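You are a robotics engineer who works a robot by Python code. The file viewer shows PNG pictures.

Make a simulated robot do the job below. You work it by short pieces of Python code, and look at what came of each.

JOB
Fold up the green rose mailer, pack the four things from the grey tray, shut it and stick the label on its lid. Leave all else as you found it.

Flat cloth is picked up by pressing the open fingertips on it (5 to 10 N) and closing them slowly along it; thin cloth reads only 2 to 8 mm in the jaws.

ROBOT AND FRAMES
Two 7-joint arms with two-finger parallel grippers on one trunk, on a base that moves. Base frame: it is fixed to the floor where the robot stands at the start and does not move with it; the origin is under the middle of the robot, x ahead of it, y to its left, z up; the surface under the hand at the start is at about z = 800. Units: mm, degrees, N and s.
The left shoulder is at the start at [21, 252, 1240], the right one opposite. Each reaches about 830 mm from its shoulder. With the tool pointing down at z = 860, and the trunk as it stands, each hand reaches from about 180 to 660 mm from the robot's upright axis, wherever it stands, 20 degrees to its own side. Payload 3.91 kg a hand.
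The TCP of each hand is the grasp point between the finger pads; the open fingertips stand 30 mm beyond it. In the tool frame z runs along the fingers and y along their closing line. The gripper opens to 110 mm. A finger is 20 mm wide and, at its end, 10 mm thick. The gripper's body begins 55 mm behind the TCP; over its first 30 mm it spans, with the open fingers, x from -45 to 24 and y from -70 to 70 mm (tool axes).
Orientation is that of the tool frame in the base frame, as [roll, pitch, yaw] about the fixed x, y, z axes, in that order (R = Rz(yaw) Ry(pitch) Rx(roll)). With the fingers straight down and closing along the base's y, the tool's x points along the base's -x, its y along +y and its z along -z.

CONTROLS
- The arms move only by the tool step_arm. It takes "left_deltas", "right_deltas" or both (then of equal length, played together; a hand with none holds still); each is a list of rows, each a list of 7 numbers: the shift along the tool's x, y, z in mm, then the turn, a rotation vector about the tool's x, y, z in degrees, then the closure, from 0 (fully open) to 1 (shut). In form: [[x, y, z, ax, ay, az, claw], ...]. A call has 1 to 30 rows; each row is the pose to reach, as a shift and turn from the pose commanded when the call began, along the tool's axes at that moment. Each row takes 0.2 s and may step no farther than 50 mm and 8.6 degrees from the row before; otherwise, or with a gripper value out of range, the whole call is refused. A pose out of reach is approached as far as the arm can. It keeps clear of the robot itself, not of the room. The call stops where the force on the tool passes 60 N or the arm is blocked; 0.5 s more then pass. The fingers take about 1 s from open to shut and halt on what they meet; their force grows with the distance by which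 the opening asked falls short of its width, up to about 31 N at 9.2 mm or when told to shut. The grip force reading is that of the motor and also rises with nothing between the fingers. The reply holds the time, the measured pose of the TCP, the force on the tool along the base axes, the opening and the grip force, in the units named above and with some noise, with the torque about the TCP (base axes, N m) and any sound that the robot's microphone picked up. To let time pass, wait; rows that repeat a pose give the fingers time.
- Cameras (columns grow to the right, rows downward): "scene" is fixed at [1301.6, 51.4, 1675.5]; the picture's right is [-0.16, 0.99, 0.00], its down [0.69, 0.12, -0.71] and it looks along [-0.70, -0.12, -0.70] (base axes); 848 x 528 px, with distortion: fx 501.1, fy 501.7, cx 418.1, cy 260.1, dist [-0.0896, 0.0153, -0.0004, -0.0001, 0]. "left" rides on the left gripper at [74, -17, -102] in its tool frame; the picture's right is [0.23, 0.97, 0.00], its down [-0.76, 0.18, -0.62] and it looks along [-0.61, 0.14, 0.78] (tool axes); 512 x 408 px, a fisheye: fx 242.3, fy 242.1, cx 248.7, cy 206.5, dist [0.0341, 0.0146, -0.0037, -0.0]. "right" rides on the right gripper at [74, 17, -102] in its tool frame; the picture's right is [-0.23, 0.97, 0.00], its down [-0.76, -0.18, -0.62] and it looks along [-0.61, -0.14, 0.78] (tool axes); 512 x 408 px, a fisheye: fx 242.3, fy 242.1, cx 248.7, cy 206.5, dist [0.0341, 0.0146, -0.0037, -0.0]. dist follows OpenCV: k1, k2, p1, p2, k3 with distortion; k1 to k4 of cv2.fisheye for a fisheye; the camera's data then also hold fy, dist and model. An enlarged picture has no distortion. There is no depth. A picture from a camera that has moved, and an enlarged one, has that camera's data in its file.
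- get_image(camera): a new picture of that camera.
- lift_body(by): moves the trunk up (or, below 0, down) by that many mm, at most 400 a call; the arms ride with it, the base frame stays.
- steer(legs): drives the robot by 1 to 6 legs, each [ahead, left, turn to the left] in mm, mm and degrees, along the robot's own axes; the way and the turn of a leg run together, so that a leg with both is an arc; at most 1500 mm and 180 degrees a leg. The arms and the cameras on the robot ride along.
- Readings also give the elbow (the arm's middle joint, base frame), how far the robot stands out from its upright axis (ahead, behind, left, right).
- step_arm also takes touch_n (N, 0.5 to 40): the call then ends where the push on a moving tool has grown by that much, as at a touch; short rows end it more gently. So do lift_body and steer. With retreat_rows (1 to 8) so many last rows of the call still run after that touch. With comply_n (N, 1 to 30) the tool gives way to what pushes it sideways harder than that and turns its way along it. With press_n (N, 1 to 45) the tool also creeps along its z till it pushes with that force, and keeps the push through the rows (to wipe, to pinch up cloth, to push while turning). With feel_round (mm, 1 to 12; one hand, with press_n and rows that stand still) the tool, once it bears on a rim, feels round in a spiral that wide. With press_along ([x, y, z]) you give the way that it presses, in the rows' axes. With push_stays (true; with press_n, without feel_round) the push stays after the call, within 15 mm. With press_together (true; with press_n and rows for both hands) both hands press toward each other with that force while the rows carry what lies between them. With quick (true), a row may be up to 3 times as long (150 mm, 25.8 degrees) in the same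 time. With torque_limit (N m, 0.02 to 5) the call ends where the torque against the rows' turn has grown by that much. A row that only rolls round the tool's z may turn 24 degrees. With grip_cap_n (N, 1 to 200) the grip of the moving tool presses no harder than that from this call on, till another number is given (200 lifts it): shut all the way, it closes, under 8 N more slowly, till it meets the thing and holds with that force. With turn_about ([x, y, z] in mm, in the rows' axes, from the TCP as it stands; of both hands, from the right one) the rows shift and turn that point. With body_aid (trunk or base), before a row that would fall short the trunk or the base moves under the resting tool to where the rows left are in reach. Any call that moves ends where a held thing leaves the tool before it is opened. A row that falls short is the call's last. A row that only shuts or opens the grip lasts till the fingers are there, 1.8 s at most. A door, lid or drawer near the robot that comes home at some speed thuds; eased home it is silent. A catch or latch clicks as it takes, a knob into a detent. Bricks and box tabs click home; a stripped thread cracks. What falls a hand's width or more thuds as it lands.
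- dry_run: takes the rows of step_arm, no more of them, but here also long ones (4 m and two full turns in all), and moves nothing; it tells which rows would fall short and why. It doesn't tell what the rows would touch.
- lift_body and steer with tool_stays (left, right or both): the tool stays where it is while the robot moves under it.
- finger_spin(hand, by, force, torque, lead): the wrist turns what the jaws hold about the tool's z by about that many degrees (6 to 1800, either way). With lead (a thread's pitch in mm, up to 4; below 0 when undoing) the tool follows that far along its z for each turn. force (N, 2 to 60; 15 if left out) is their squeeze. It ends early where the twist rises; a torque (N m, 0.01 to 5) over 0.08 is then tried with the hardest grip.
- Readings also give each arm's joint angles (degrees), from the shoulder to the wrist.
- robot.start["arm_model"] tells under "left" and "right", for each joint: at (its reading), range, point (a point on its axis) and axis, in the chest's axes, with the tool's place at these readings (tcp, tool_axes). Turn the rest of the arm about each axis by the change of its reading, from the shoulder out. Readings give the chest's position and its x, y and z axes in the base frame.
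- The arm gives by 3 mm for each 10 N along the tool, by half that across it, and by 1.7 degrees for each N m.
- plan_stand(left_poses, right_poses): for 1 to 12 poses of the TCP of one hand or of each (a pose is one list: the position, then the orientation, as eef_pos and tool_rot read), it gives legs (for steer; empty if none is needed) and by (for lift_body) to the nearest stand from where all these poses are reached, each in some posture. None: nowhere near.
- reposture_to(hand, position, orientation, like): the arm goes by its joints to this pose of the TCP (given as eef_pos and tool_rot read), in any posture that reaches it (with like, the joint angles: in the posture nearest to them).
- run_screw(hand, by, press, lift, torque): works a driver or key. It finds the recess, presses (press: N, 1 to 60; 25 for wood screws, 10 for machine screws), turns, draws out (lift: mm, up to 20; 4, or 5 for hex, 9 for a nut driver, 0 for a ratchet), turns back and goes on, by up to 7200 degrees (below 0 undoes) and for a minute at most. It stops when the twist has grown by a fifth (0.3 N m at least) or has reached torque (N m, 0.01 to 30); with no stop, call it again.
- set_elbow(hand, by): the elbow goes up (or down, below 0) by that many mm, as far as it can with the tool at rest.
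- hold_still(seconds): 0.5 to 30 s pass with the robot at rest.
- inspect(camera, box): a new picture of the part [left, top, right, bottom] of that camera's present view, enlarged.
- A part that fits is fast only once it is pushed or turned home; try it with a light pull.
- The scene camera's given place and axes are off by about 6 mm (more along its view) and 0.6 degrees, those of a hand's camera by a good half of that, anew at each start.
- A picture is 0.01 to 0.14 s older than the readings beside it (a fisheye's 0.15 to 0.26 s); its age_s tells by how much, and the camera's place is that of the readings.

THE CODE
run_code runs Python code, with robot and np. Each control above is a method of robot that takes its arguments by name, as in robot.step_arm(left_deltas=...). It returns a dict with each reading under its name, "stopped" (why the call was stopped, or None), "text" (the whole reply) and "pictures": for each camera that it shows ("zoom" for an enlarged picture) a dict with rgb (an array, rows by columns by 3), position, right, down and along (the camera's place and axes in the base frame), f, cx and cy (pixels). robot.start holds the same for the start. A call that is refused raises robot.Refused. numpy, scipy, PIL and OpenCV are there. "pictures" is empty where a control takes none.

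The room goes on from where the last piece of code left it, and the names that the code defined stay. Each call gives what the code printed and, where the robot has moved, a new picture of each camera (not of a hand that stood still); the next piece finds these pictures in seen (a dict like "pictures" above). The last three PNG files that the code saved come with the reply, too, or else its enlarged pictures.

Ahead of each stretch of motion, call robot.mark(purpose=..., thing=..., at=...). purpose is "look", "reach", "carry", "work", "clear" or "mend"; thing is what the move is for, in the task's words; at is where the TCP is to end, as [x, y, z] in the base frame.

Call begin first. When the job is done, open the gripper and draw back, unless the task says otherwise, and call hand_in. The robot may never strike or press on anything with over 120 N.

Request:
begin()

```text
The code runs in /workdir/runs/start0.
clock: 0.0
left_eef_pos: [488.9, 266.8, 977.1]
left_tool_rot: [180.0, 0.0, -179.9]
left_contact_force: [0.2, -0.4, 0.2]
left_ft_torque: [-0.04, -0.03, -0.01]
left_width: 110.1
left_grip_force: 0.1
left_joint angles: [86.2, 47.0, -79.8, 95.9, 79.0, -89.4, 48.1]
left_elbow: [258.3, 475.3, 1176.1]
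right_eef_pos: [405.3, -146.7, 911.4]
right_tool_rot: [180.0, 0.1, 180.0]
right_contact_force: [0.6, -0.3, -0.3]
right_ft_torque: [-0.01, -0.03, 0.0]
right_width: 109.6
right_grip_force: 0.1
right_joint angles: [123.3, 18.0, -143.9, 108.8, -81.1, 40.4, -103.3]
right_elbow: [329.8, -336.8, 1333.0]
trunk travel left (down, up): [-493.0, 22.0]
robot x, y, heading: [3.2, -0.0, 0.0]
stands out: [541.0, 280.0, 548.0, 410.0]
chest position: [2.0, 0.0, 1244.7]
chest axes: [[0.9767, 0.0, -0.2146], [0.0, 1.0, 0.0], [0.2146, 0.0, 0.9767]]
at 0 s; pictures: scene, right, left
```

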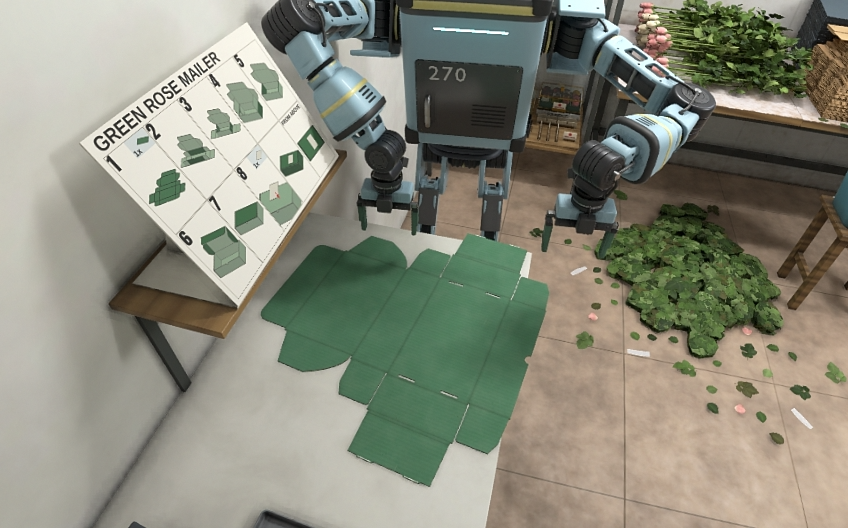

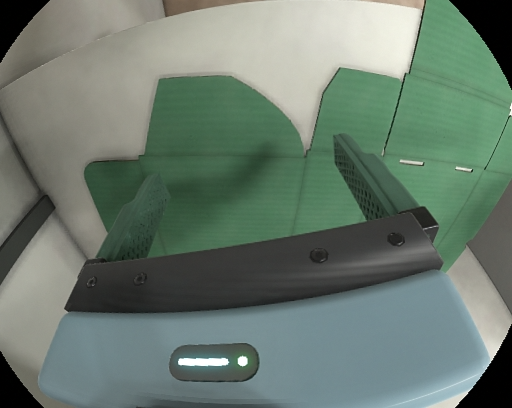

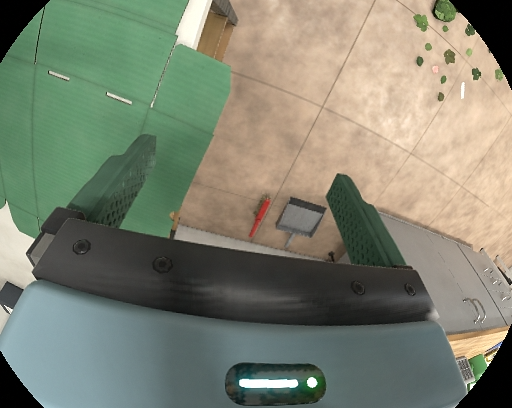

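```python
from PIL import Image
import cv2, json
print(robot.start.keys())
print(robot.start['text'] if 'text' in robot.start else '')
def save(pic,name,scale=1):
    im=Image.fromarray(pic['rgb'])
    if scale!=1: im=im.resize((int(im.width*scale),int(im.height*scale)),Image.LANCZOS)
    im.save(name)
r=robot.inspect(camera='scene',box=[70,10,360,320])
print(r['pictures'].keys(), {k:(v if k!='rgb' else v.shape) for k,v in r['pictures']['zoom'].items()})
save(r['pictures']['zoom'],'sheet.png')
r=robot.inspect(camera='scene',box=[250,210,570,500])
save(r['pictures']['zoom'],'blank.png')
blankz=r['pictures']['zoom']
print({k:(v if k!='rgb' else v.shape) for k,v in robot.start['pictures']['scene'].items()})
print({k:(v if k!='rgb' else v.shape) for k,v in robot.start['pictures']['left'].items()})
print(robot.start['arm_model'])
```

```text
dict_keys(['stopped', 'text', 'clock', 'left_eef_pos', 'left_tool_rot', 'left_contact_force', 'left_ft_torque', 'left_width', 'left_grip_force', 'left_joint angles', 'left_elbow', 'right_eef_pos', 'right_tool_rot', 'right_contact_force', 'right_ft_torque', 'right_width', 'right_grip_force', 'right_joint angles', 'right_elbow', 'trunk travel left (down, up)', 'robot x, y, heading', 'stands out', 'chest position', 'chest axes', 'pictures', 'arm_model'])
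clock: 0.0
left_eef_pos: [488.9, 266.8, 977.1]
left_tool_rot: [180.0, 0.0, -179.9]
left_contact_force: [0.2, -0.4, 0.2]
left_ft_torque: [-0.04, -0.03, -0.01]
left_width: 110.1
left_grip_force: 0.1
left_joint angles: [86.2, 47.0, -79.8, 95.9, 79.0, -89.4, 48.1]
left_elbow: [258.3, 475.3, 1176.1]
right_eef_pos: [405.3, -146.7, 911.4]
right_tool_rot: [180.0, 0.1, 180.0]
right_contact_force: [0.6, -0.3, -0.3]
right_ft_torque: [-0.01, -0.03, 0.0]
right_width: 109.6
right_grip_force: 0.1
right_joint angles: [123.3, 18.0, -143.9, 108.8, -81.1, 40.4, -103.3]
right_elbow: [329.8, -336.8, 1333.0]
trunk travel left (down, up): [-493.0, 22.0]
robot x, y, heading: [3.2, -0.0, 0.0]
stands out: [541.0, 280.0, 548.0, 410.0]
chest position: [2.0, 0.0, 1244.7]
chest axes: [[0.9767, 0.0, -0.2146], [0.0, 1.0, 0.0], [0.2146, 0.0, 0.9767]]
dict_keys(['zoom']) {'position': array([1301.6,   51.4, 1675.5]), 'right': array([-0.1638,  0.9865,  0.    ]), 'down': array([ 0.6929,  0.115 , -0.7118]), 'along': array([-0.7022, -0.1166, -0.7024]), 'f': 801.6, 'cx': 757.8, 'cy': 426.4, 'age_s': 0.057, 'rgb': (527, 848, 3)}
{'position': array([1301.6,   51.4, 1675.5]), 'right': array([-0.1638,  0.9865,  0.    ]), 'down': array([ 0.6929,  0.115 , -0.7118]), 'along': array([-0.7022, -0.1166, -0.7024]), 'f': 501.1, 'cx': 418.1, 'cy': 260.1, 'fy': 501.7, 'dist': array([-0.0896,  0.0153, -0.0004, -0.0001,  0.    ]), 'model': 'radial', 'age_s': 0.057, 'rgb': (528, 848, 3)}
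{'position': array([ 415.2,  248.5, 1080.3]), 'right': array([-2.301e-01,  9.731e-01, -3.000e-04]), 'down': array([0.7617, 0.1803, 0.6224]), 'along': array([ 0.6057,  0.1429, -0.7827]), 'f': 242.3, 'cx': 248.7, 'cy': 206.5, 'fy': 242.1, 'dist': array([ 0.0341,  0.0146, -0.0037, -0.    ]), 'model': 'fisheye', 'age_s': 0.252, 'rgb': (408, 512, 3)}
{'left': {'at': [86.25, 46.95, -79.79, 95.93, 78.99, -89.44, 48.12], 'range': [[-66.0, 170.0], [-23.0, 147.0], [-147.0, 147.0], [2.0, 144.0], [-164.0, 164.0], [-115.0, 115.0], [-172.0, 172.0]], 'point': [[20.0, 182.0, 0.0], [20.0, 252.0, 0.0], [88.0, 325.0, -4.5], [268.6, 475.1, -11.0], [355.5, 421.7, 1.2], [492.4, 266.3, 29.2], [504.1, 266.3, -24.6]], 'axis': [[0.0, -1.0, 0.0], [0.0655, 0.0, 0.9979], [-0.6811, -0.7308, 0.0447], [0.0648, -0.121, -0.9905], [-0.655, 0.7437, -0.1337], [-0.7266, -0.6685, -0.1588], [-0.2138, 0.0003, 0.9769]], 'slides': [False, False, False, False, False, False, False], 'tcp': [533.0, 266.3, -156.5], 'tool_axes': [[-0.9769, -0.0013, -0.2138], [-0.0012, 1.0, -0.0006], [0.2138, -0.0003, -0.9769]]}, 'right': {'at': [123.34, 17.99, -143.87, 108.77, -81.11, 40.37, -103.26], 'range': [[-66.0, 170.0], [-23.0, 147.0], [-147.0, 147.0], [2.0, 144.0], [-164.0, 164.0], [-115.0, 115.0], [-172.0, 172.0]], 'point': [[20.0, -182.0, 0.0], [20.0, -252.0, 0.0], [99.3, -282.8, 52.2], [302.3, -338.0, 156.7], [361.0, -279.4, 96.0], [425.5, -147.7, -52.8], [437.3, -147.7, -106.5]], 'axis': [[0.0, -1.0, 0.0], [0.5496, 0.0, -0.8355], [0.7946, -0.3089, 0.5227], [-0.1156, 0.7682, 0.6297], [0.3087, 0.6303, -0.7123], [-0.9506, 0.2295, -0.2089], [0.2146, -0.0001, -0.9767]], 'slides': [False, False, False, False, False, False, False], 'tcp': [466.3, -147.7, -238.4], 'tool_axes': [[-0.9767, 0.0001, -0.2146], [0.0001, 1.0, -0.0001], [0.2146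, -0.0001, -0.9767]]}}
at 0 s; pictures: sheet.png, blank.png
```

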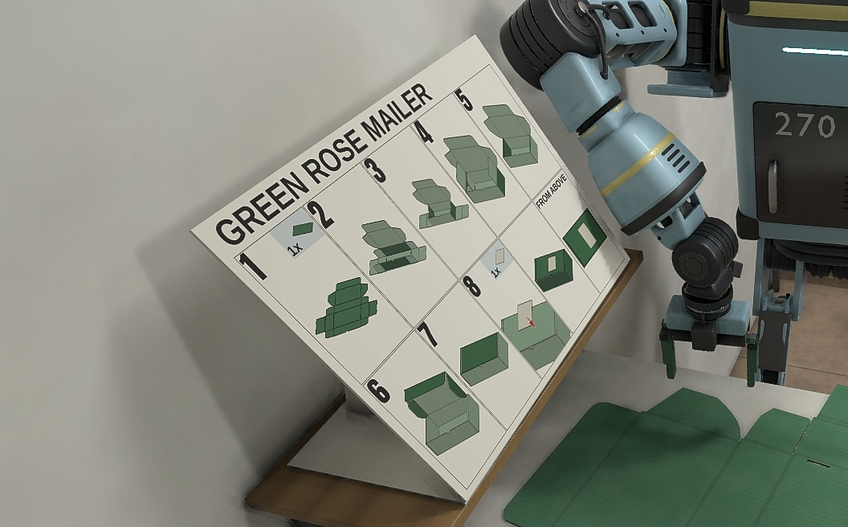

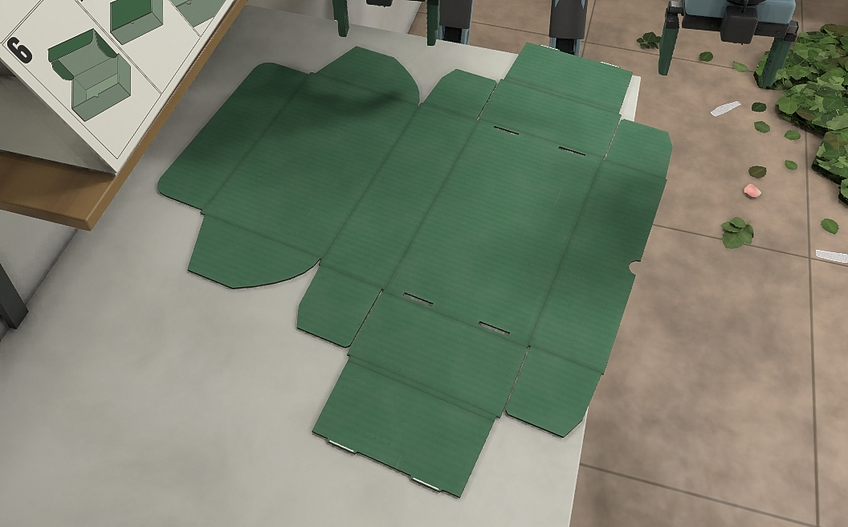

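```python
def ray(pic,u,v):
    uv=np.array([[[u,v]]],float)
    K=np.array([[pic['f'],0,pic['cx']],[0,pic.get('fy',pic['f']),pic['cy']],[0,0,1]])
    m=pic.get('model')
    if m=='fisheye': n=cv2.fisheye.undistortPoints(uv,K,np.array(pic['dist'],float))[0,0]
    elif m=='radial': n=cv2.undistortPoints(uv,K,np.array(pic['dist'],float))[0,0]
    else: n=np.array([(u-pic['cx'])/pic['f'],(v-pic['cy'])/pic['f']])
    d=n[0]*np.array(pic['right'])+n[1]*np.array(pic['down'])+np.array(pic['along'])
    return d/np.linalg.norm(d)
def hit(pic,u,v,z=800):
    d=ray(pic,u,v); p=np.array(pic['position']); return p+d*(z-p[2])/d[2]
def proj(pic,P):
    P=np.asarray(P,float); sh=P.shape[:-1]; Q=P.reshape(-1,3)-np.array(pic['position'])
    C=np.stack([Q@np.array(pic['right']),Q@np.array(pic['down']),Q@np.array(pic['along'])],1)
    fx=pic['f'];fy=pic.get('fy',fx); m=pic.get('model')
    if m=='fisheye':
        r=np.hypot(C[:,0],C[:,1]); th=np.arctan2(r,C[:,2]); k=pic['dist']
        td=th*(1+k[0]*th**2+k[1]*th**4+k[2]*th**6+k[3]*th**8)
        s=td/np.maximum(r,1e-9); x=C[:,0]*s;y=C[:,1]*s
    else:
        x=C[:,0]/C[:,2];y=C[:,1]/C[:,2]
        if m=='radial':
            k1,k2,p1,p2,k3=pic['dist']; r2=x*x+y*y; g=1+k1*r2+k2*r2**2+k3*r2**3
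            x,y=x*g+2*p1*x*y+p2*(r2+2*x*x), y*g+p1*(r2+2*y*y)+2*p2*x*y
    return np.stack([x*fx+pic['cx'],y*fy+pic['cy']],1).reshape(sh+(2,))
def topview(pic,xr,yr,z=800,s=1.5,grid=50,name=None):
    # image: up = +x, left = +y
    xs=np.arange(xr[1],xr[0],-1/s); ys=np.arange(yr[1],yr[0],-1/s)
    X,Y=np.meshgrid(xs,ys,indexing='ij'); P=np.stack([X,Y,np.full_like(X,z)],-1)
    uv=proj(pic,P).astype(np.float32)
    im=cv2.remap(pic['rgb'],uv[...,0],uv[...,1],cv2.INTER_CUBIC)
    im=np.ascontiguousarray(im)
    if grid:
        for x in range(int(np.ceil(xr[0]/grid))*grid,int(xr[1]),grid):
            r=int((xr[1]-x)*s); cv2.line(im,(0,r),(12,r),(255,0,0),1); cv2.putText(im,str(x),(14,r+4),0,0.4,(255,0,0),1)
            for y in range(int(np.ceil(yr[0]/grid))*grid,int(yr[1]),grid):
                c=int((yr[1]-y)*s); cv2.drawMarker(im,(c,r),(255,60,60),cv2.MARKER_CROSS,5,1)
        for y in range(int(np.ceil(yr[0]/grid))*grid,int(yr[1]),grid):
            c=int((yr[1]-y)*s); cv2.putText(im,str(y),(c-12,12),0,0.4,(255,0,0),1)
    if name: Image.fromarray(im).save(name)
    return im
r=robot.inspect(camera='scene',box=[75,15,350,310]); z=r['pictures']['zoom']
src=np.float32([[190,231],[476,35],[632,256],[467,501]])
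r=robot.get_image(camera='scene'); sc=r['pictures']['scene']
topview(sc,(250,1150),(-600,300),s=1.2,name='top.png')
# rectify sheet from several zooms
def rect_sheet(box,name,crop):
    zz=robot.inspect(camera='scene',box=box)['pictures']['zoom']
    dirs=[ray(zs,u,v) for u,v in src]
    pts=proj(zz,np.array(zz['position'])+1000*np.array(dirs)).astype(np.float32)
    H=cv2.getPerspectiveTransform(pts,np.float32([[0,0],[1600,0],[1600,1100],[0,1100]]))
    im=cv2.warpPerspective(zz['rgb'],H,(1600,1100),flags=cv2.INTER_CUBIC)
    return im
zs=robot.inspect(camera='scene',box=[70,10,360,320])['pictures']['zoom']
acc=np.zeros((1100,1600,3),np.uint8)
for box in [[75,15,350,310],[130,120,270,210],[190,50,330,140],[170,190,310,280],[230,110,370,200],[200,160,340,250]]:
    im=rect_sheet(box,'',None); m=cv2.erode((im.sum(2)>0).astype(np.uint8),np.ones((9,9)))>0; acc[m]=im[m]
Image.fromarray(acc).save('sheet.png')
zz=robot.inspect(camera='scene',box=[100,430,360,528])['pictures']['zoom']; save(zz,'tray.png')
```

```text
at 0 s; pictures: top.png, sheet.png, tray.png
```

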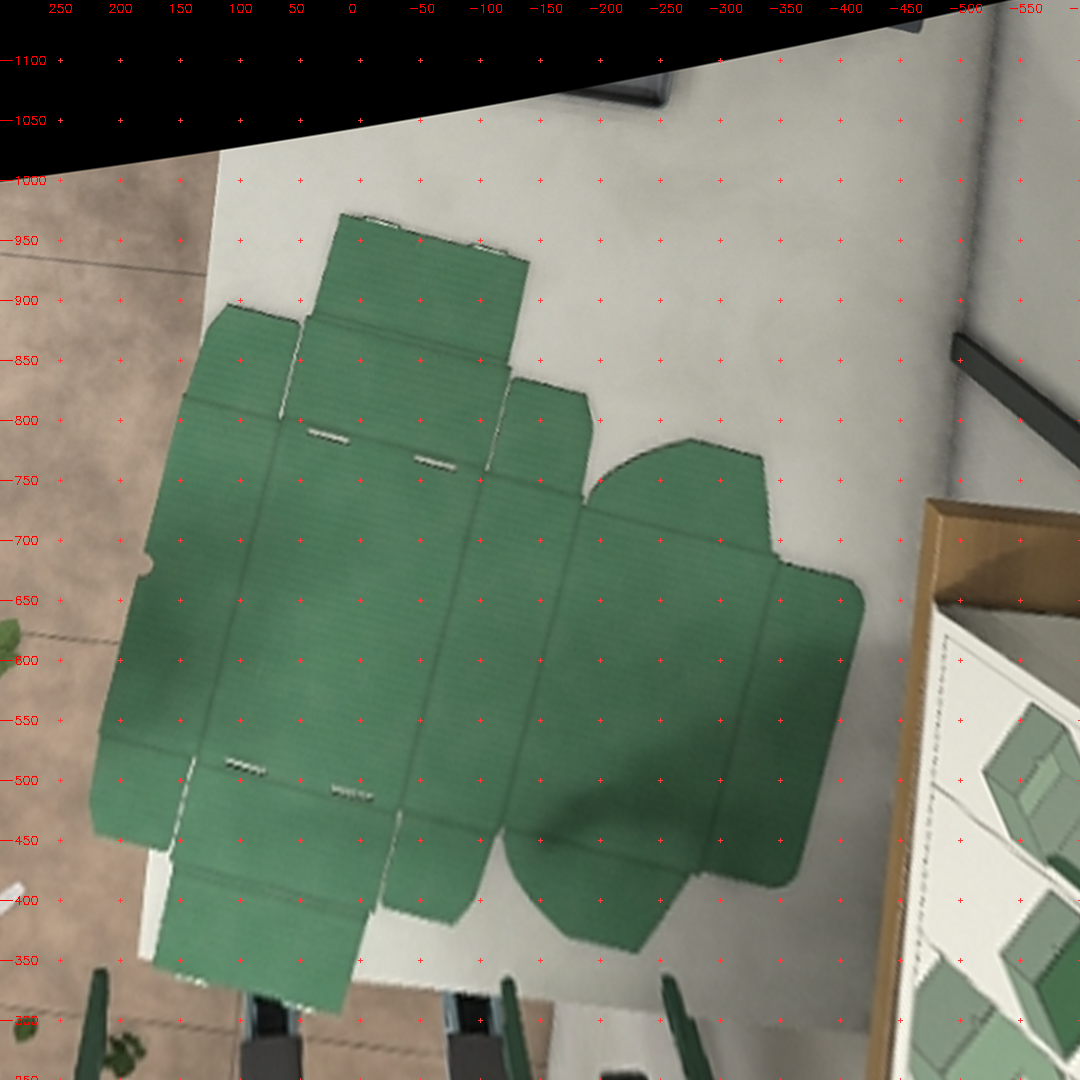

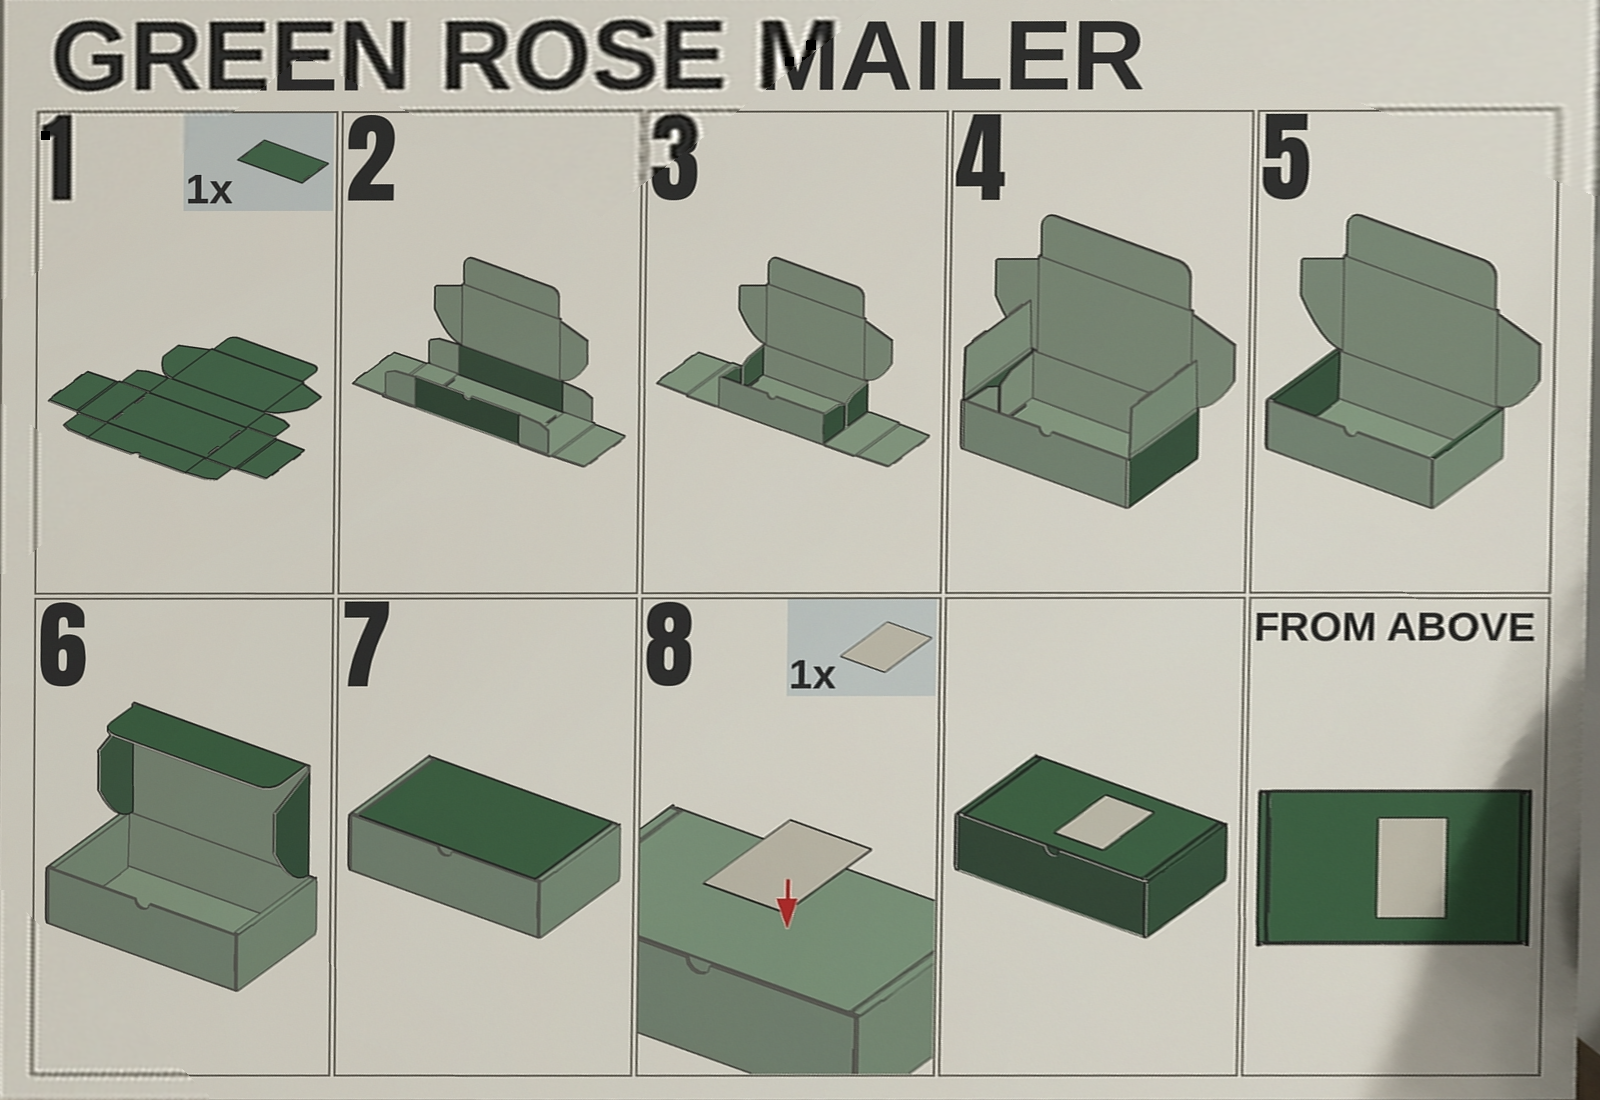

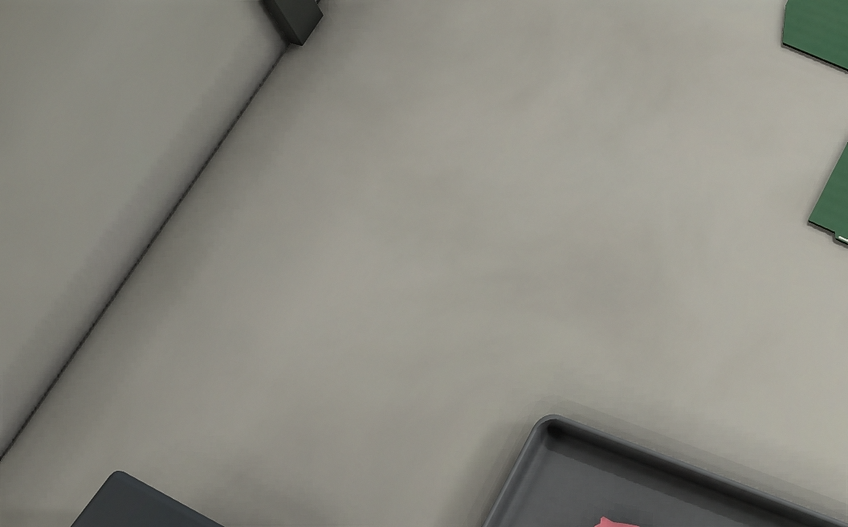

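```python
L0=robot.get_image(camera='left')['pictures']['left']; R0=robot.get_image(camera='right')['pictures']['right']
a=topview(sc,(-1200,1300),(-600,1900),z=0,s=0.4,grid=200,name='floor_scene.png')
b=topview(L0,(0,3000),(-800,2200),z=0,s=0.33,grid=200,name='floor_left.png')
save(L0,'left.png',2)
```

```text
at 0 s; pictures: floor_scene.png, floor_left.png, left.png
```

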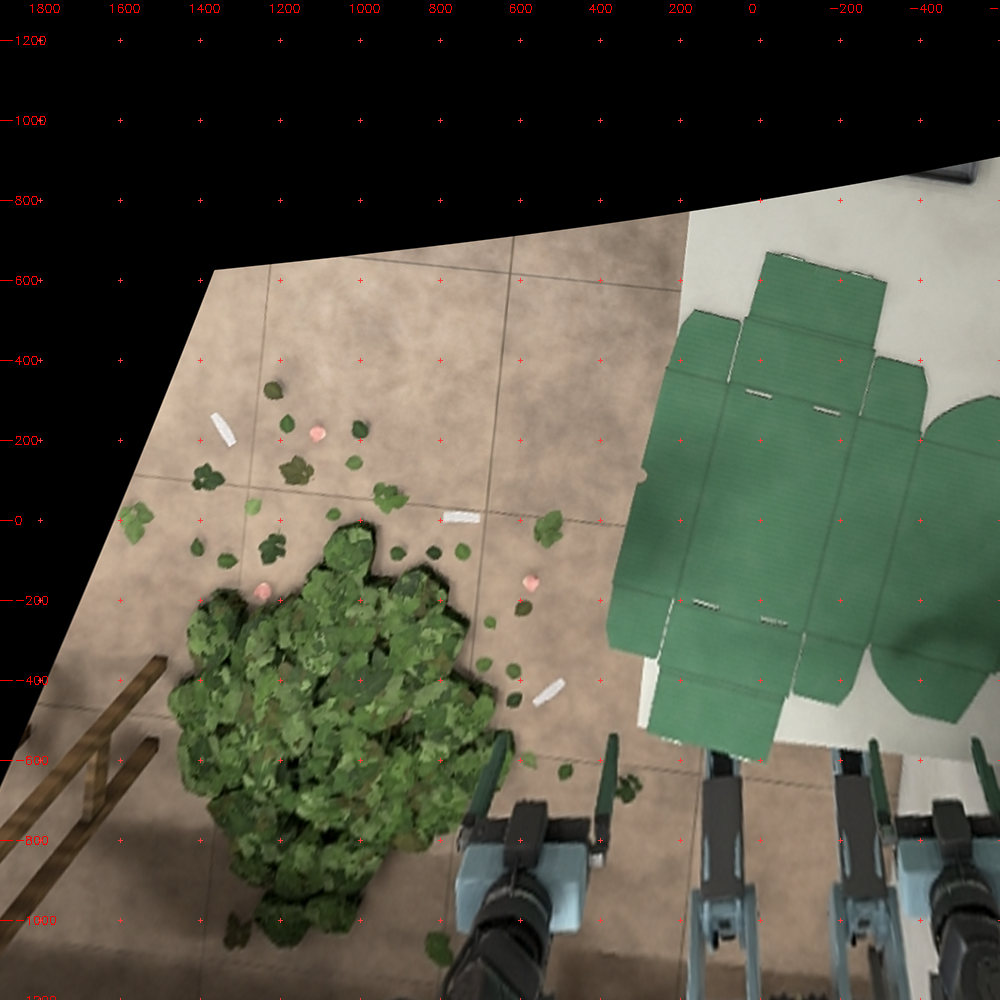

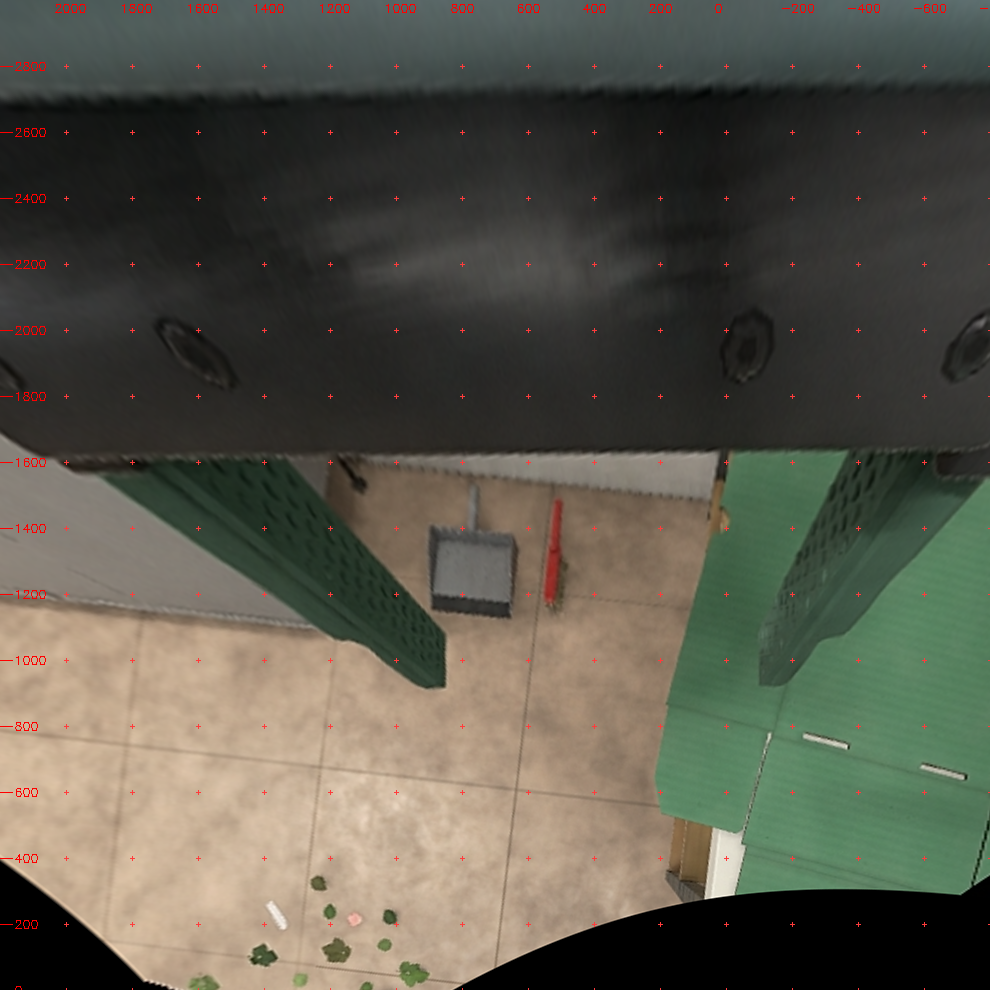

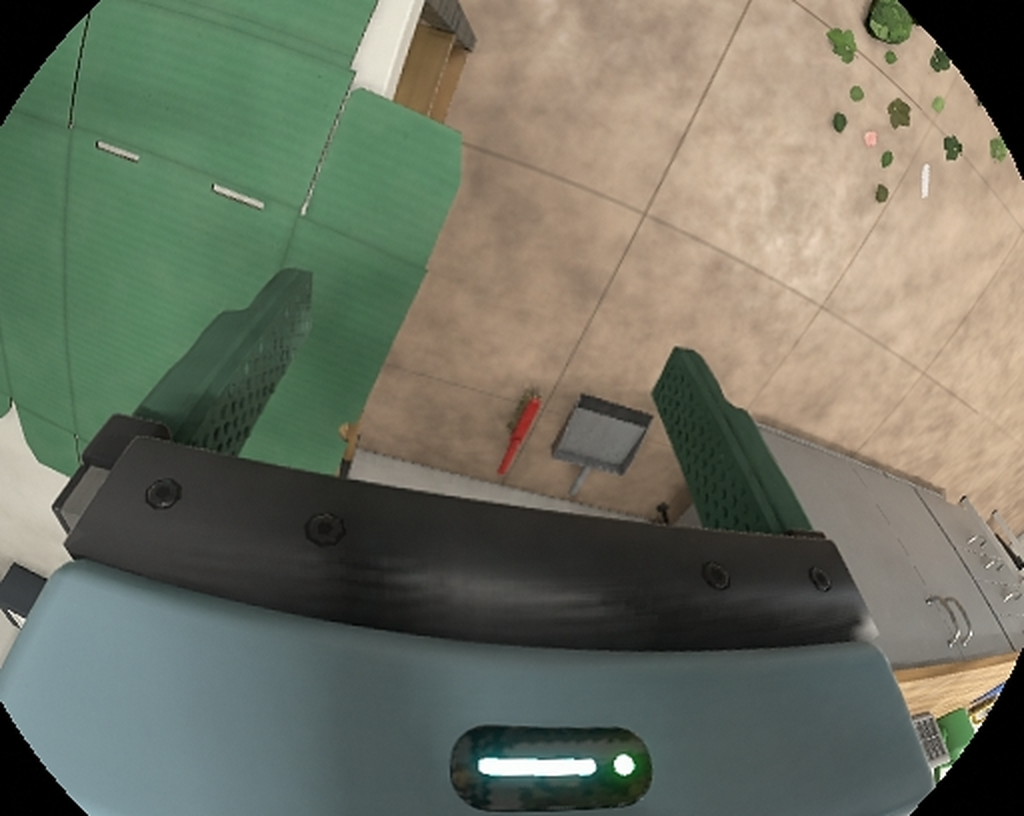

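```python
def zoom(cam,box):
    return robot.inspect(camera=cam,box=box)['pictures']['zoom']
Z1=zoom('scene',[335,385,515,497]); save(Z1,'z1.png',1.5)
Z2=zoom('scene',[250,275,410,400]); save(Z2,'z2.png',1.5)
Z3=zoom('scene',[400,225,560,325]); save(Z3,'z3.png',1.5)
```

```text
at 0 s; pictures: z1.png, z2.png, z3.png
```

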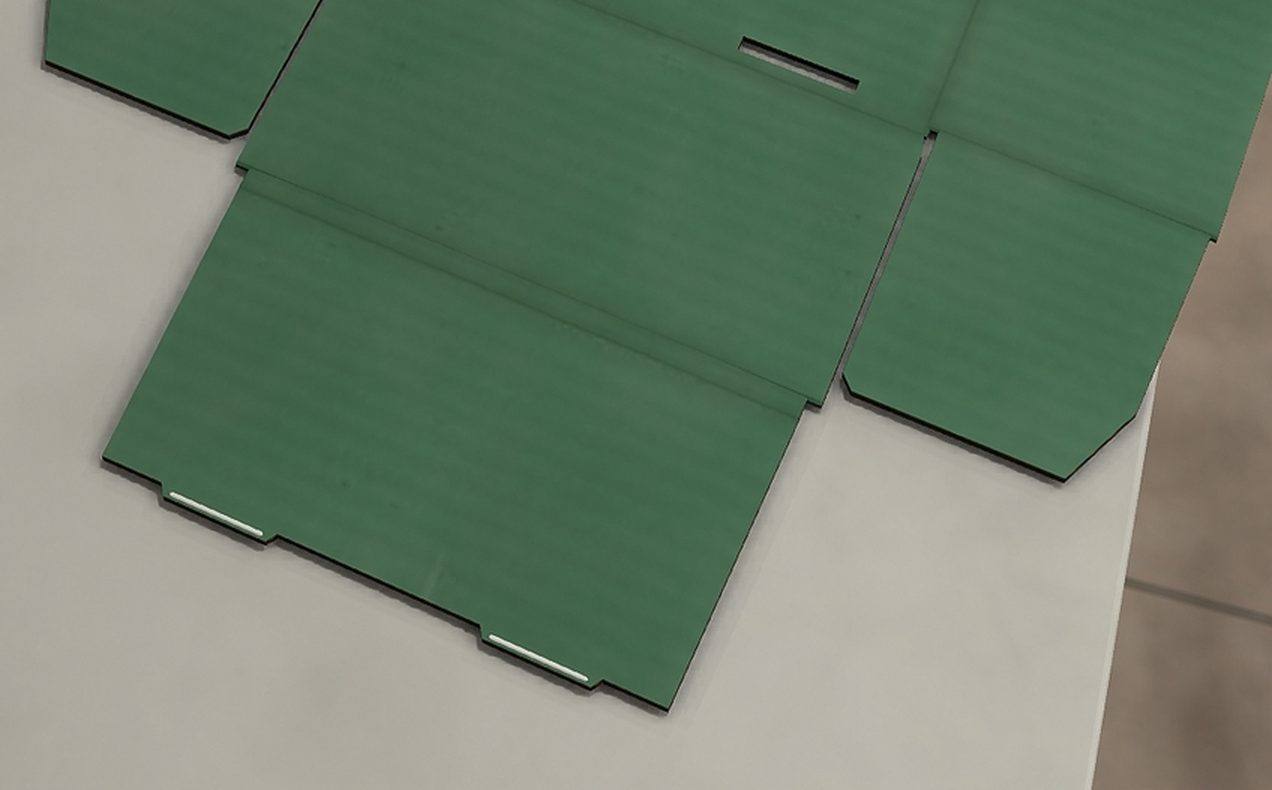

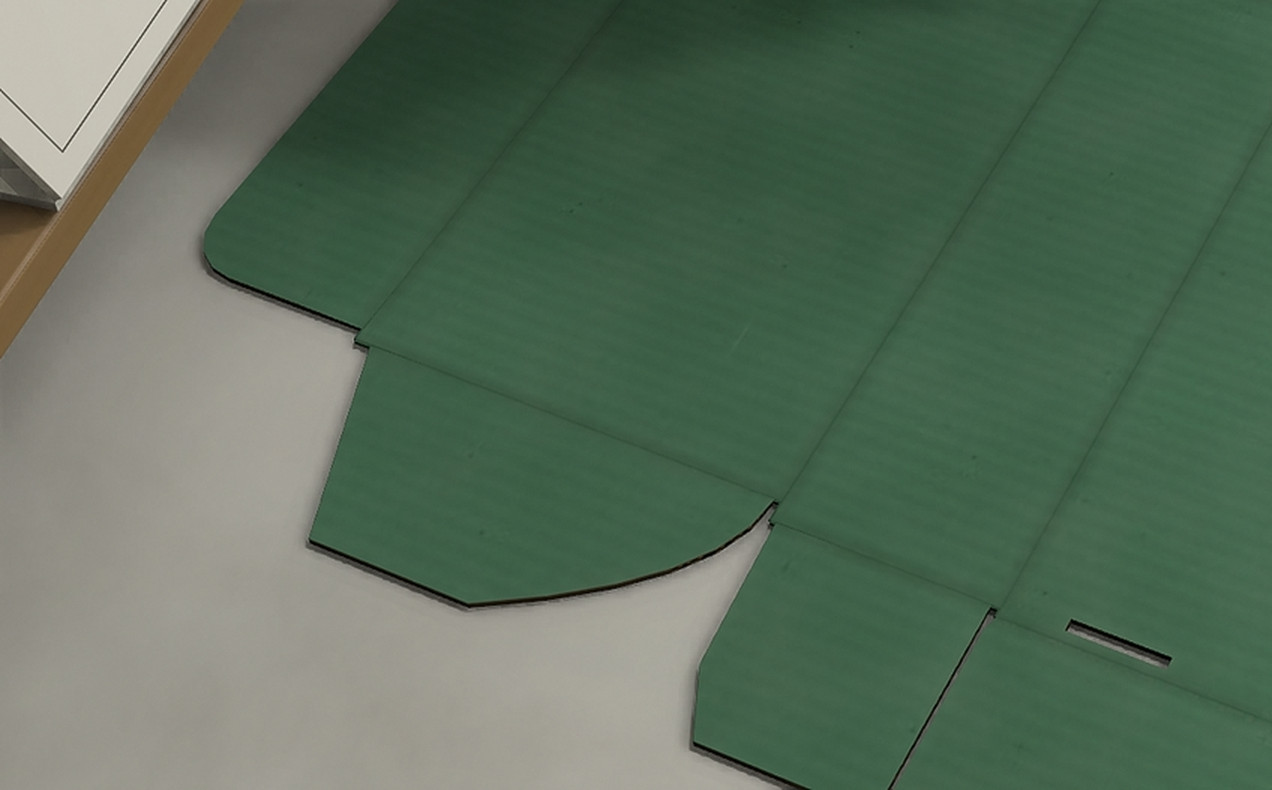

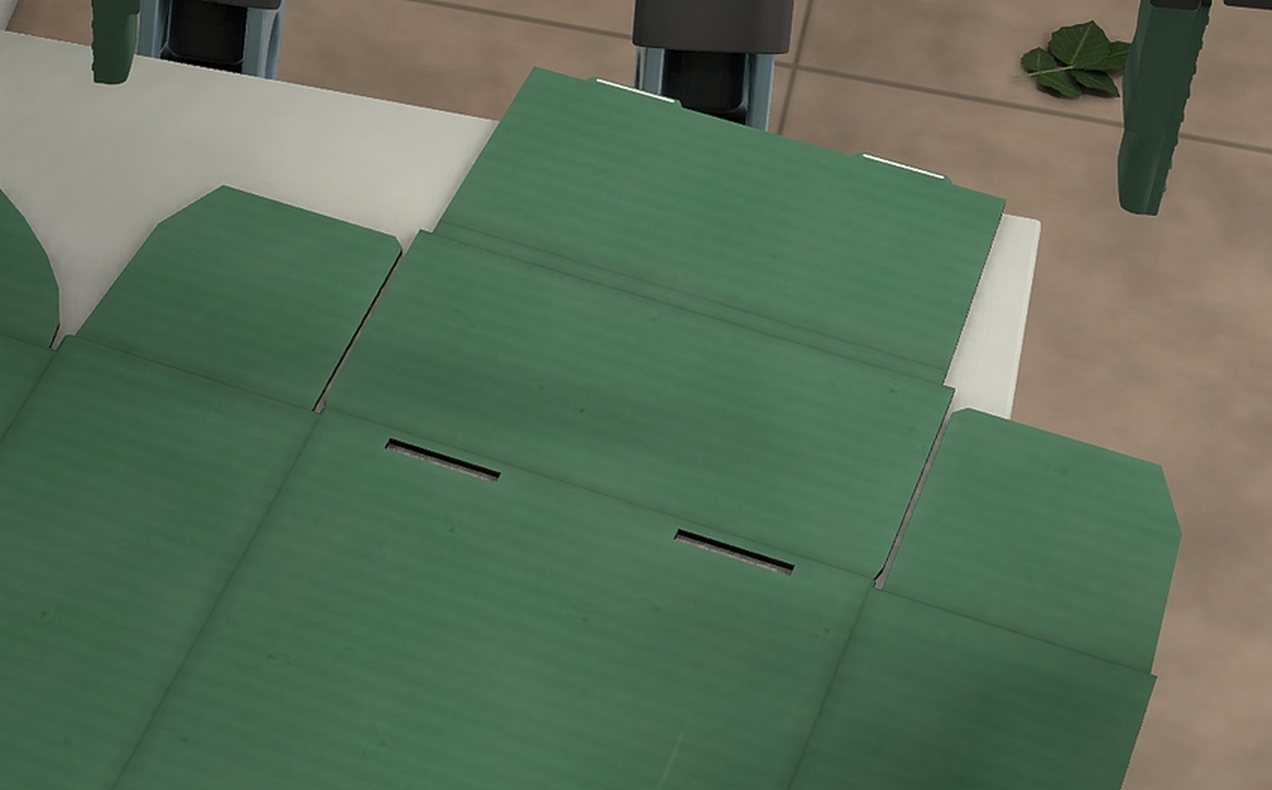

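```python
np.set_printoptions(precision=1,suppress=True,linewidth=150)
def tri(obs):
    A=np.zeros((3,3));b=np.zeros(3)
    for pic,u,v in obs:
        d=ray(pic,u,v);M=np.eye(3)-np.outer(d,d);A+=M;b+=M@np.array(pic['position'])
    P=np.linalg.solve(A,b)
    res=[np.linalg.norm(np.cross(P-np.array(p['position']),ray(p,u,v))) for p,u,v in obs]
    return P,np.array(res)
def zs_(u,v,s=1.5): return ((u+0.5)/s-0.5,(v+0.5)/s-0.5)
# slots near end
print(tri([(Z3,*zs_(735,551)),(L0,118.5,98),(R0,463.5,169)]))
print(tri([(Z3,*zs_(443,460)),(L0,59,75.5),(R0,411.5,162.5)]))
print(tri([(L0,118.5,98),(R0,463.5,169)]),tri([(L0,59,75.5),(R0,411.5,162.5)]))
pts={'fn':(Z3,872,587),'bn':(Z3,322,410),'ff':(Z1,928,135),'bf':(Z2,1000,615),
'fwn_top':(Z3,1156,677),'fwf_top':(Z1,1217,238),'earfn1':(Z3,968,408),'earfn2':(Z3,1161,464),'earfn3':(Z3,1181,534),
'own_f':(Z3,955,388),'own_b':(Z3,420,230),'iwn_f':(Z3,1005,199),'iwn_b':(Z3,535,67),
'owf_f':(Z1,822,404),'owf_b':(Z1,236,163),'iwf_f':(Z1,668,708),'iwf_b':(Z1,103,456),'strip_f':(Z1,800,417),'tab1':(Z1,165,496),'tab2':(Z1,268,541),'tab3':(Z1,484,639),'tab4':(Z1,592,686),
'slot_a':(Z1,743,38),'slot_b':(Z1,858,81),'slot_c':(Z1,738,48),
'bwf_top':(Z2,770,521),'lid_f0':(Z2,776,502),'lid_f1':(Z2,355,341),'wing1':(Z2,310,540),'wing2':(Z2,470,603),'wing0':(Z2,369,348),'tuck0':(Z2,361,329),'tuck1':(Z2,228,277),'tuck2':(Z2,215,215),
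'earbf1':(Z2,692,742),'earbf2':(Z2,699,665),'earff1':(Z1,1066,479),'earff2':(Z1,851,391),'bwn_top':(Z3,66,335),'lid_n0':(Z3,52,347),'tcorner':(Z3,1040,220),'tedge':(Z1,1092,785),'tend':(Z3,10,32)}
W={k:hit(p,*zs_(u,v),z=803) for k,(p,u,v) in pts.items()}
C=(W['fn']+W['bn']+W['ff']+W['bf'])/4
eu=(W['owf_f']+W['owf_b']-W['own_f']-W['own_b']); eu/=np.linalg.norm(eu); ev=np.array([eu[1],-eu[0],0])
print(C,eu,np.degrees(np.arctan2(eu[1],eu[0])))
for k,w in W.items(): print(k,w,np.array([(w-C)@eu,(w-C)@ev]))
```

```text
(array([504.1, 104.1, 798.6]), array([8.1, 1. , 7.6]))
(array([481.1,  14.6, 799. ]), array([8.8, 1.2, 8.7]))
(array([501.2, 108.4, 803.8]), array([1.4, 1.4])) (array([477.4,  20. , 805.3]), array([1.2, 1.2]))
[641.5  18.  803. ] [ 1.  -0.2 -0. ] -14.177783794021913
fn [521.8 137.5 803. ] [-145.4  -86.5]
bn [477.4 -30.8 803. ] [-147.2   87.5]
ff [805.   66.6 803. ] [146.5 -87.1]
bf [ 762.  -101.3  803. ] [146.   86.2]
fwn_top [542.7 218.9 803. ] [-145.  -170.6]
fwf_top [823.2 148.4 803. ] [ 144.1 -170.9]
earfn1 [444.2 164.  803. ] [-227.1  -93.2]
earfn2 [458.2 221.8 803. ] [-227.7 -152.7]
earfn3 [485.9 227.1 803. ] [-202.1 -164.7]
own_f [436.3 159.9 803. ] [-233.7  -87.3]
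own_b [393.6 -10.3 803. ] [-233.4   88.2]
iwn_f [348.4 174.2 803. ] [-322.5  -79.7]
iwn_b [309.2  18.6 803. ] [-322.3   80.8]
owf_f [888.4  46.  803. ] [232.5 -87.7]
owf_b [ 845.5 -124.8  803. ] [232.7  88.5]
iwf_f [973.1  17.1 803. ] [321.6 -80.3]
iwf_b [ 933.6 -139.5  803. ] [321.7  81.1]
strip_f [892.9  40.7 803. ] [238.2 -83.6]
tab1 [ 941.3 -120.6  803. ] [324.6  61. ]
tab2 [948.5 -91.3 803. ] [324.3  30.8]
tab3 [963.9 -31.5 803. ] [324.6 -31. ]
tab4 [970.9  -2.5 803. ] [324.3 -60.8]
slot_a [782.9  10.8 803. ] [138.8 -27.6]
slot_b [791.2  45.2 803. ] [138.5 -63. ]
slot_c [786.3   9.8 803. ] [142.4 -27.5]
bwf_top [ 739.1 -184.4  803. ] [144.1 172.3]
lid_f0 [ 731.4 -184.3  803. ] [136.7 174.1]
lid_f1 [ 690.3 -347.   803. ] [136.7 341.9]
wing1 [ 771.3 -332.7  803. ] [211.7 308.2]
wing2 [ 785.9 -272.5  803. ] [211.1 246.3]
wing0 [ 692.4 -341.1  803. ] [137.3 335.7]
tuck0 [ 685.  -346.8  803. ] [131.4 343. ]
tuck1 [ 670.6 -401.7  803. ] [130.9 399.8]
tuck2 [ 644.1 -417.3  803. ] [109.1 421.4]
earbf1 [ 823.  -187.2  803. ] [226.2 154.5]
earbf2 [ 796.  -192.6  803. ] [201.3 166.4]
earff1 [898.2 111.6 803. ] [ 225.9 -153.6]
earff2 [883.5  53.3 803. ] [226.  -93.5]
bwn_top [ 458.6 -113.7  803. ] [-145.1  172.5]
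lid_n0 [ 464.4 -117.1  803. ] [-138.6  174.3]
tcorner [356.5 185.4 803. ] [-317.4  -92.5]
tedge [974.2 122.9 803. ] [ 296.8 -183.2]
tend [ 320.5 -157.9  803. ] [-268.2  249.1]
at 0 s; pictures: none, as the robot has not moved
```

```python
Z4=zoom('scene',[90,270,290,395]); save(Z4,'z4.png',1.5)
Z5=zoom('scene',[240,110,420,240]); save(Z5,'z5.png',1.5)
save(R0,'right.png',2)
w1=hit(sc,92,525,800); w2=hit(sc,183,394,800); w3=hit(sc,212,345,800); print(w1,w2,w3)
```

```text
[1144.3 -532.8  800. ] [ 879.  -495.1  800. ] [ 756.  -489.6  800. ]
at 0 s; pictures: z4.png, z5.png, right.png
```

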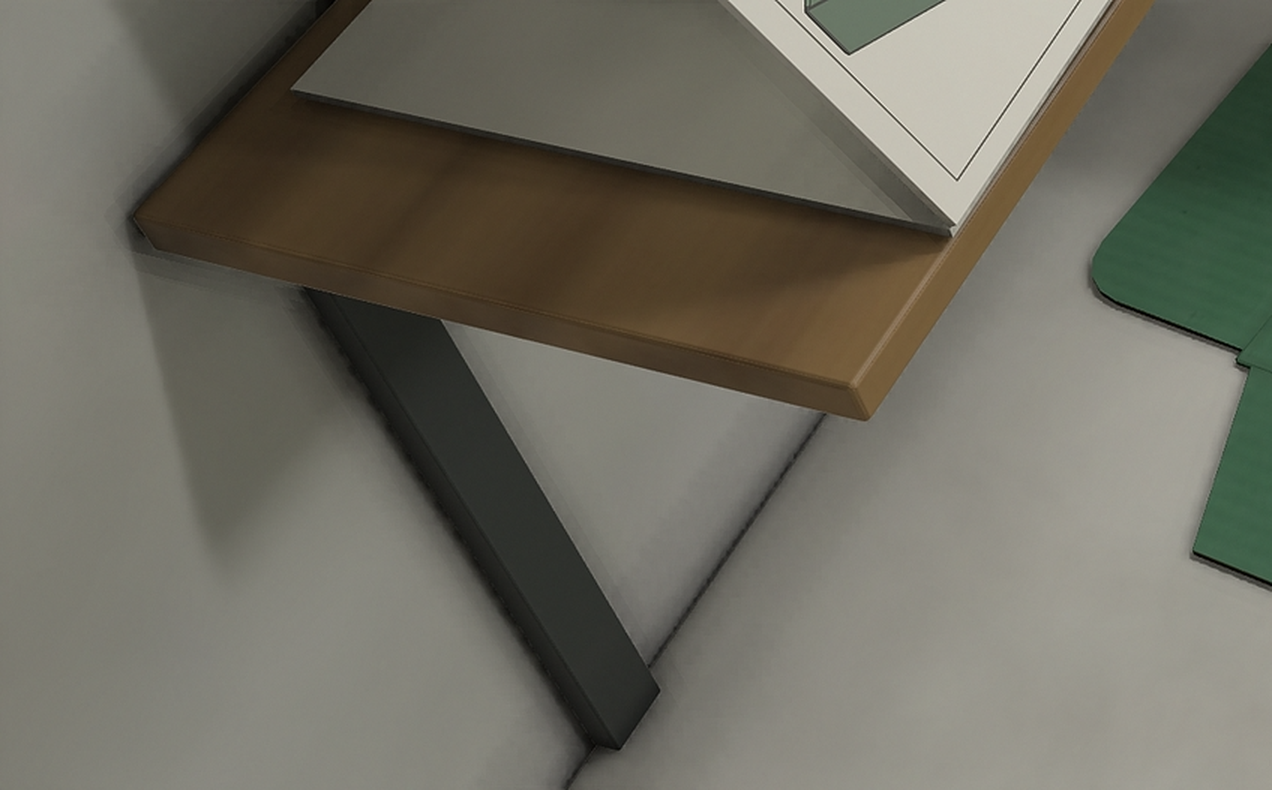

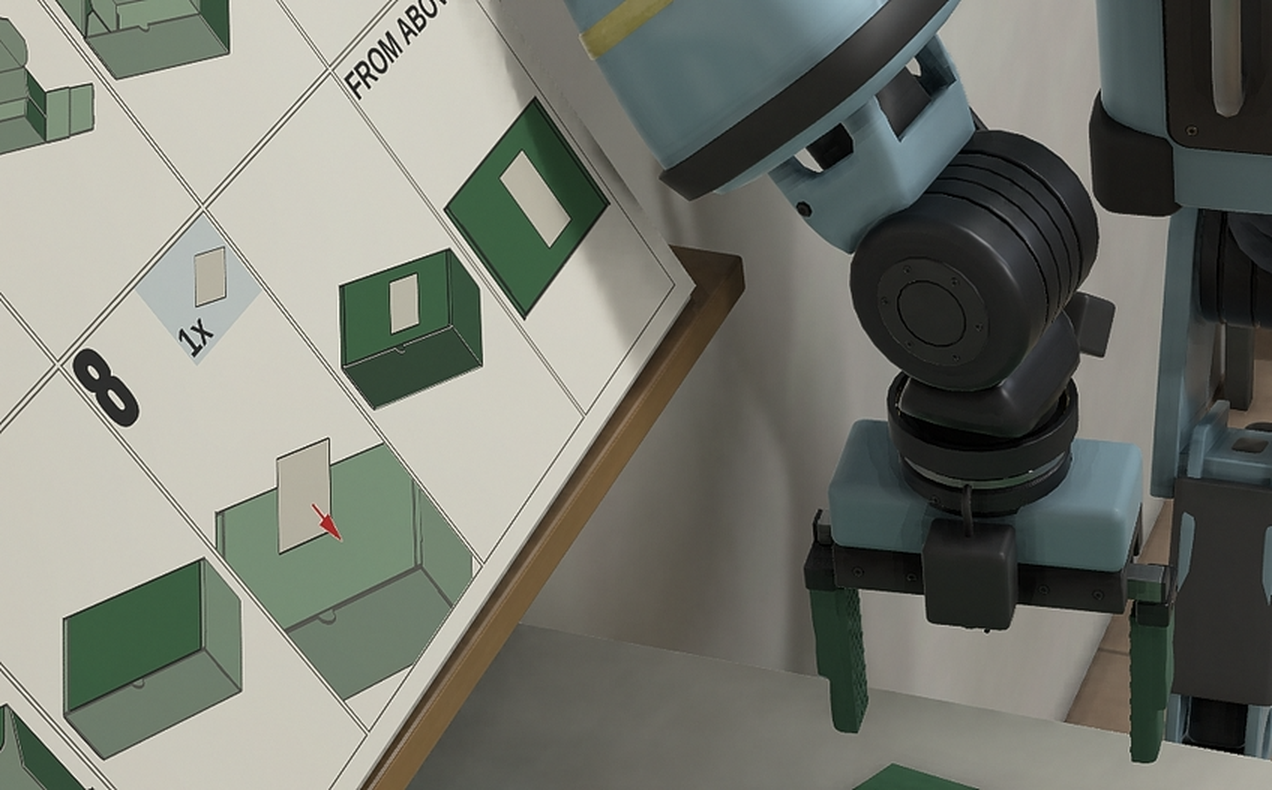

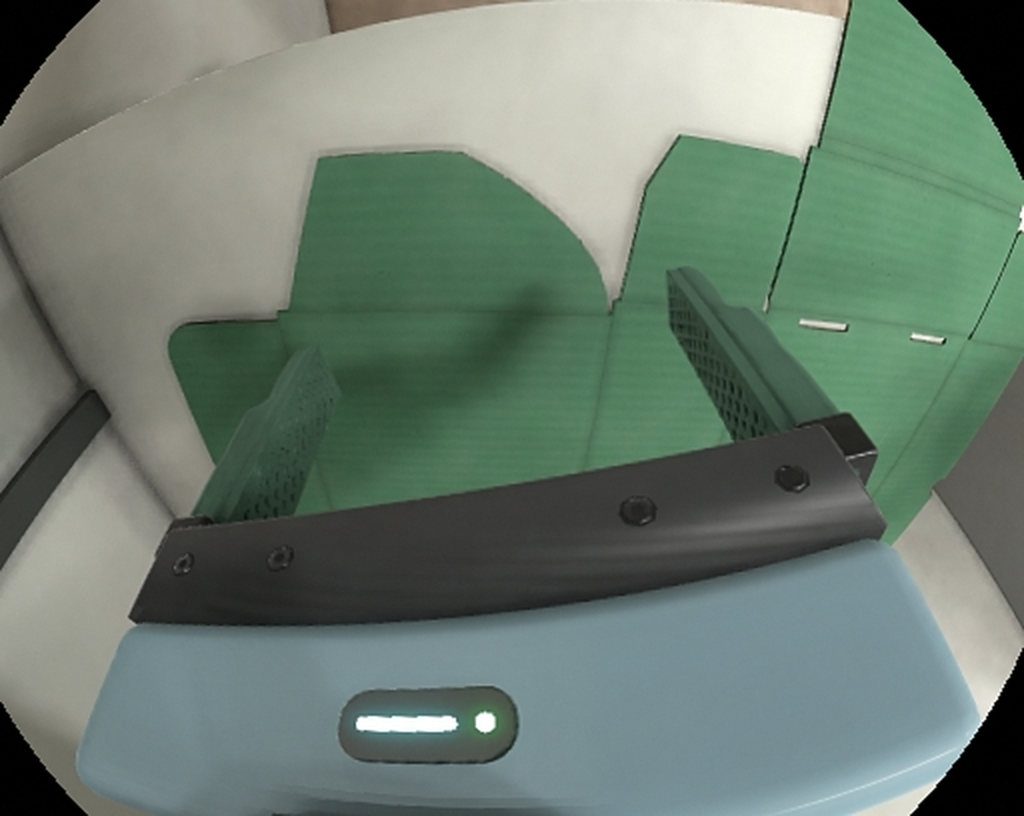

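```python
a=hit(Z4,*zs_(567,788),800); b=hit(Z4,*zs_(822,417),800); print(a,b)
t0=hit(Z3,*zs_(1040,222),800); t1=hit(Z1,*zs_(1092,785),800); print(t0,t1)
td=(t1-t0)/np.linalg.norm(t1-t0); print('table dir',np.degrees(np.arctan2(td[1],td[0])))
tn=np.array([td[1],-td[0],0]) # into the table
print('depth',(a-t0)@tn,(b-t0)@tn,(w1-t0)@tn)
D=(a-t0)@tn
def hitplane(pic,u,v,p0,n):
    d=ray(pic,u,v);p=np.array(pic['position']);return p+d*((p0-p)@n)/(d@n)
s0=hitplane(Z4,*zs_(135,217),a,tn); print('shelf wall corner top',s0)
s1=hit(Z4,*zs_(855,387),s0[2]); print('shelf front far',s1,(s1-t0)@tn,(s1-t0)@td)
s2=hit(Z5,*zs_(742,258),s0[2]); print('shelf front near',s2,(s2-t0)@tn,(s2-t0)@td)
print('under',hitplane(Z4,*zs_(868,420),s1,tn))
for k in ['fn','ff','bn','bf','fwn_top','fwf_top']: print(k,(W[k]-t0)@td,(W[k]-t0)@tn)
print('tray corner',hit(sc,266,511,825), 'dark', hit(sc,136,522,810))
```

```text
[ 889.8 -502.5  800. ] [ 736.9 -487.4  800. ]
[354.1 185.8 800. ] [973.1 123.1 800. ]
table dir -5.787738977726447
depth 630.8038635123136 631.1849046450167 635.2772911095058
shelf wall corner top [ 899.4 -503.5 1098.3]
shelf front far [ 919.7 -300.  1098.3] 426.29527936872705 611.6308328310321
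shelf front near [ 425.5 -247.9 1098.3] 424.2890473611511 114.69335059463742
under [ 920.3 -300.  1085.8]
fn 171.66896847615928 31.215446598827477
ff 460.5383958586372 73.20438073750583
bn 144.49470318046102 203.09922017933593
bf 434.7488060908342 244.58056164191333
fwn_top 184.29750890783737 -51.92721326145331
fwf_top 470.39590594640623 -10.05669468571813
tray corner [1068.5 -239.7  825. ] dark [1125.4 -454.   810. ]
at 0 s; pictures: none, as the robot has not moved
```

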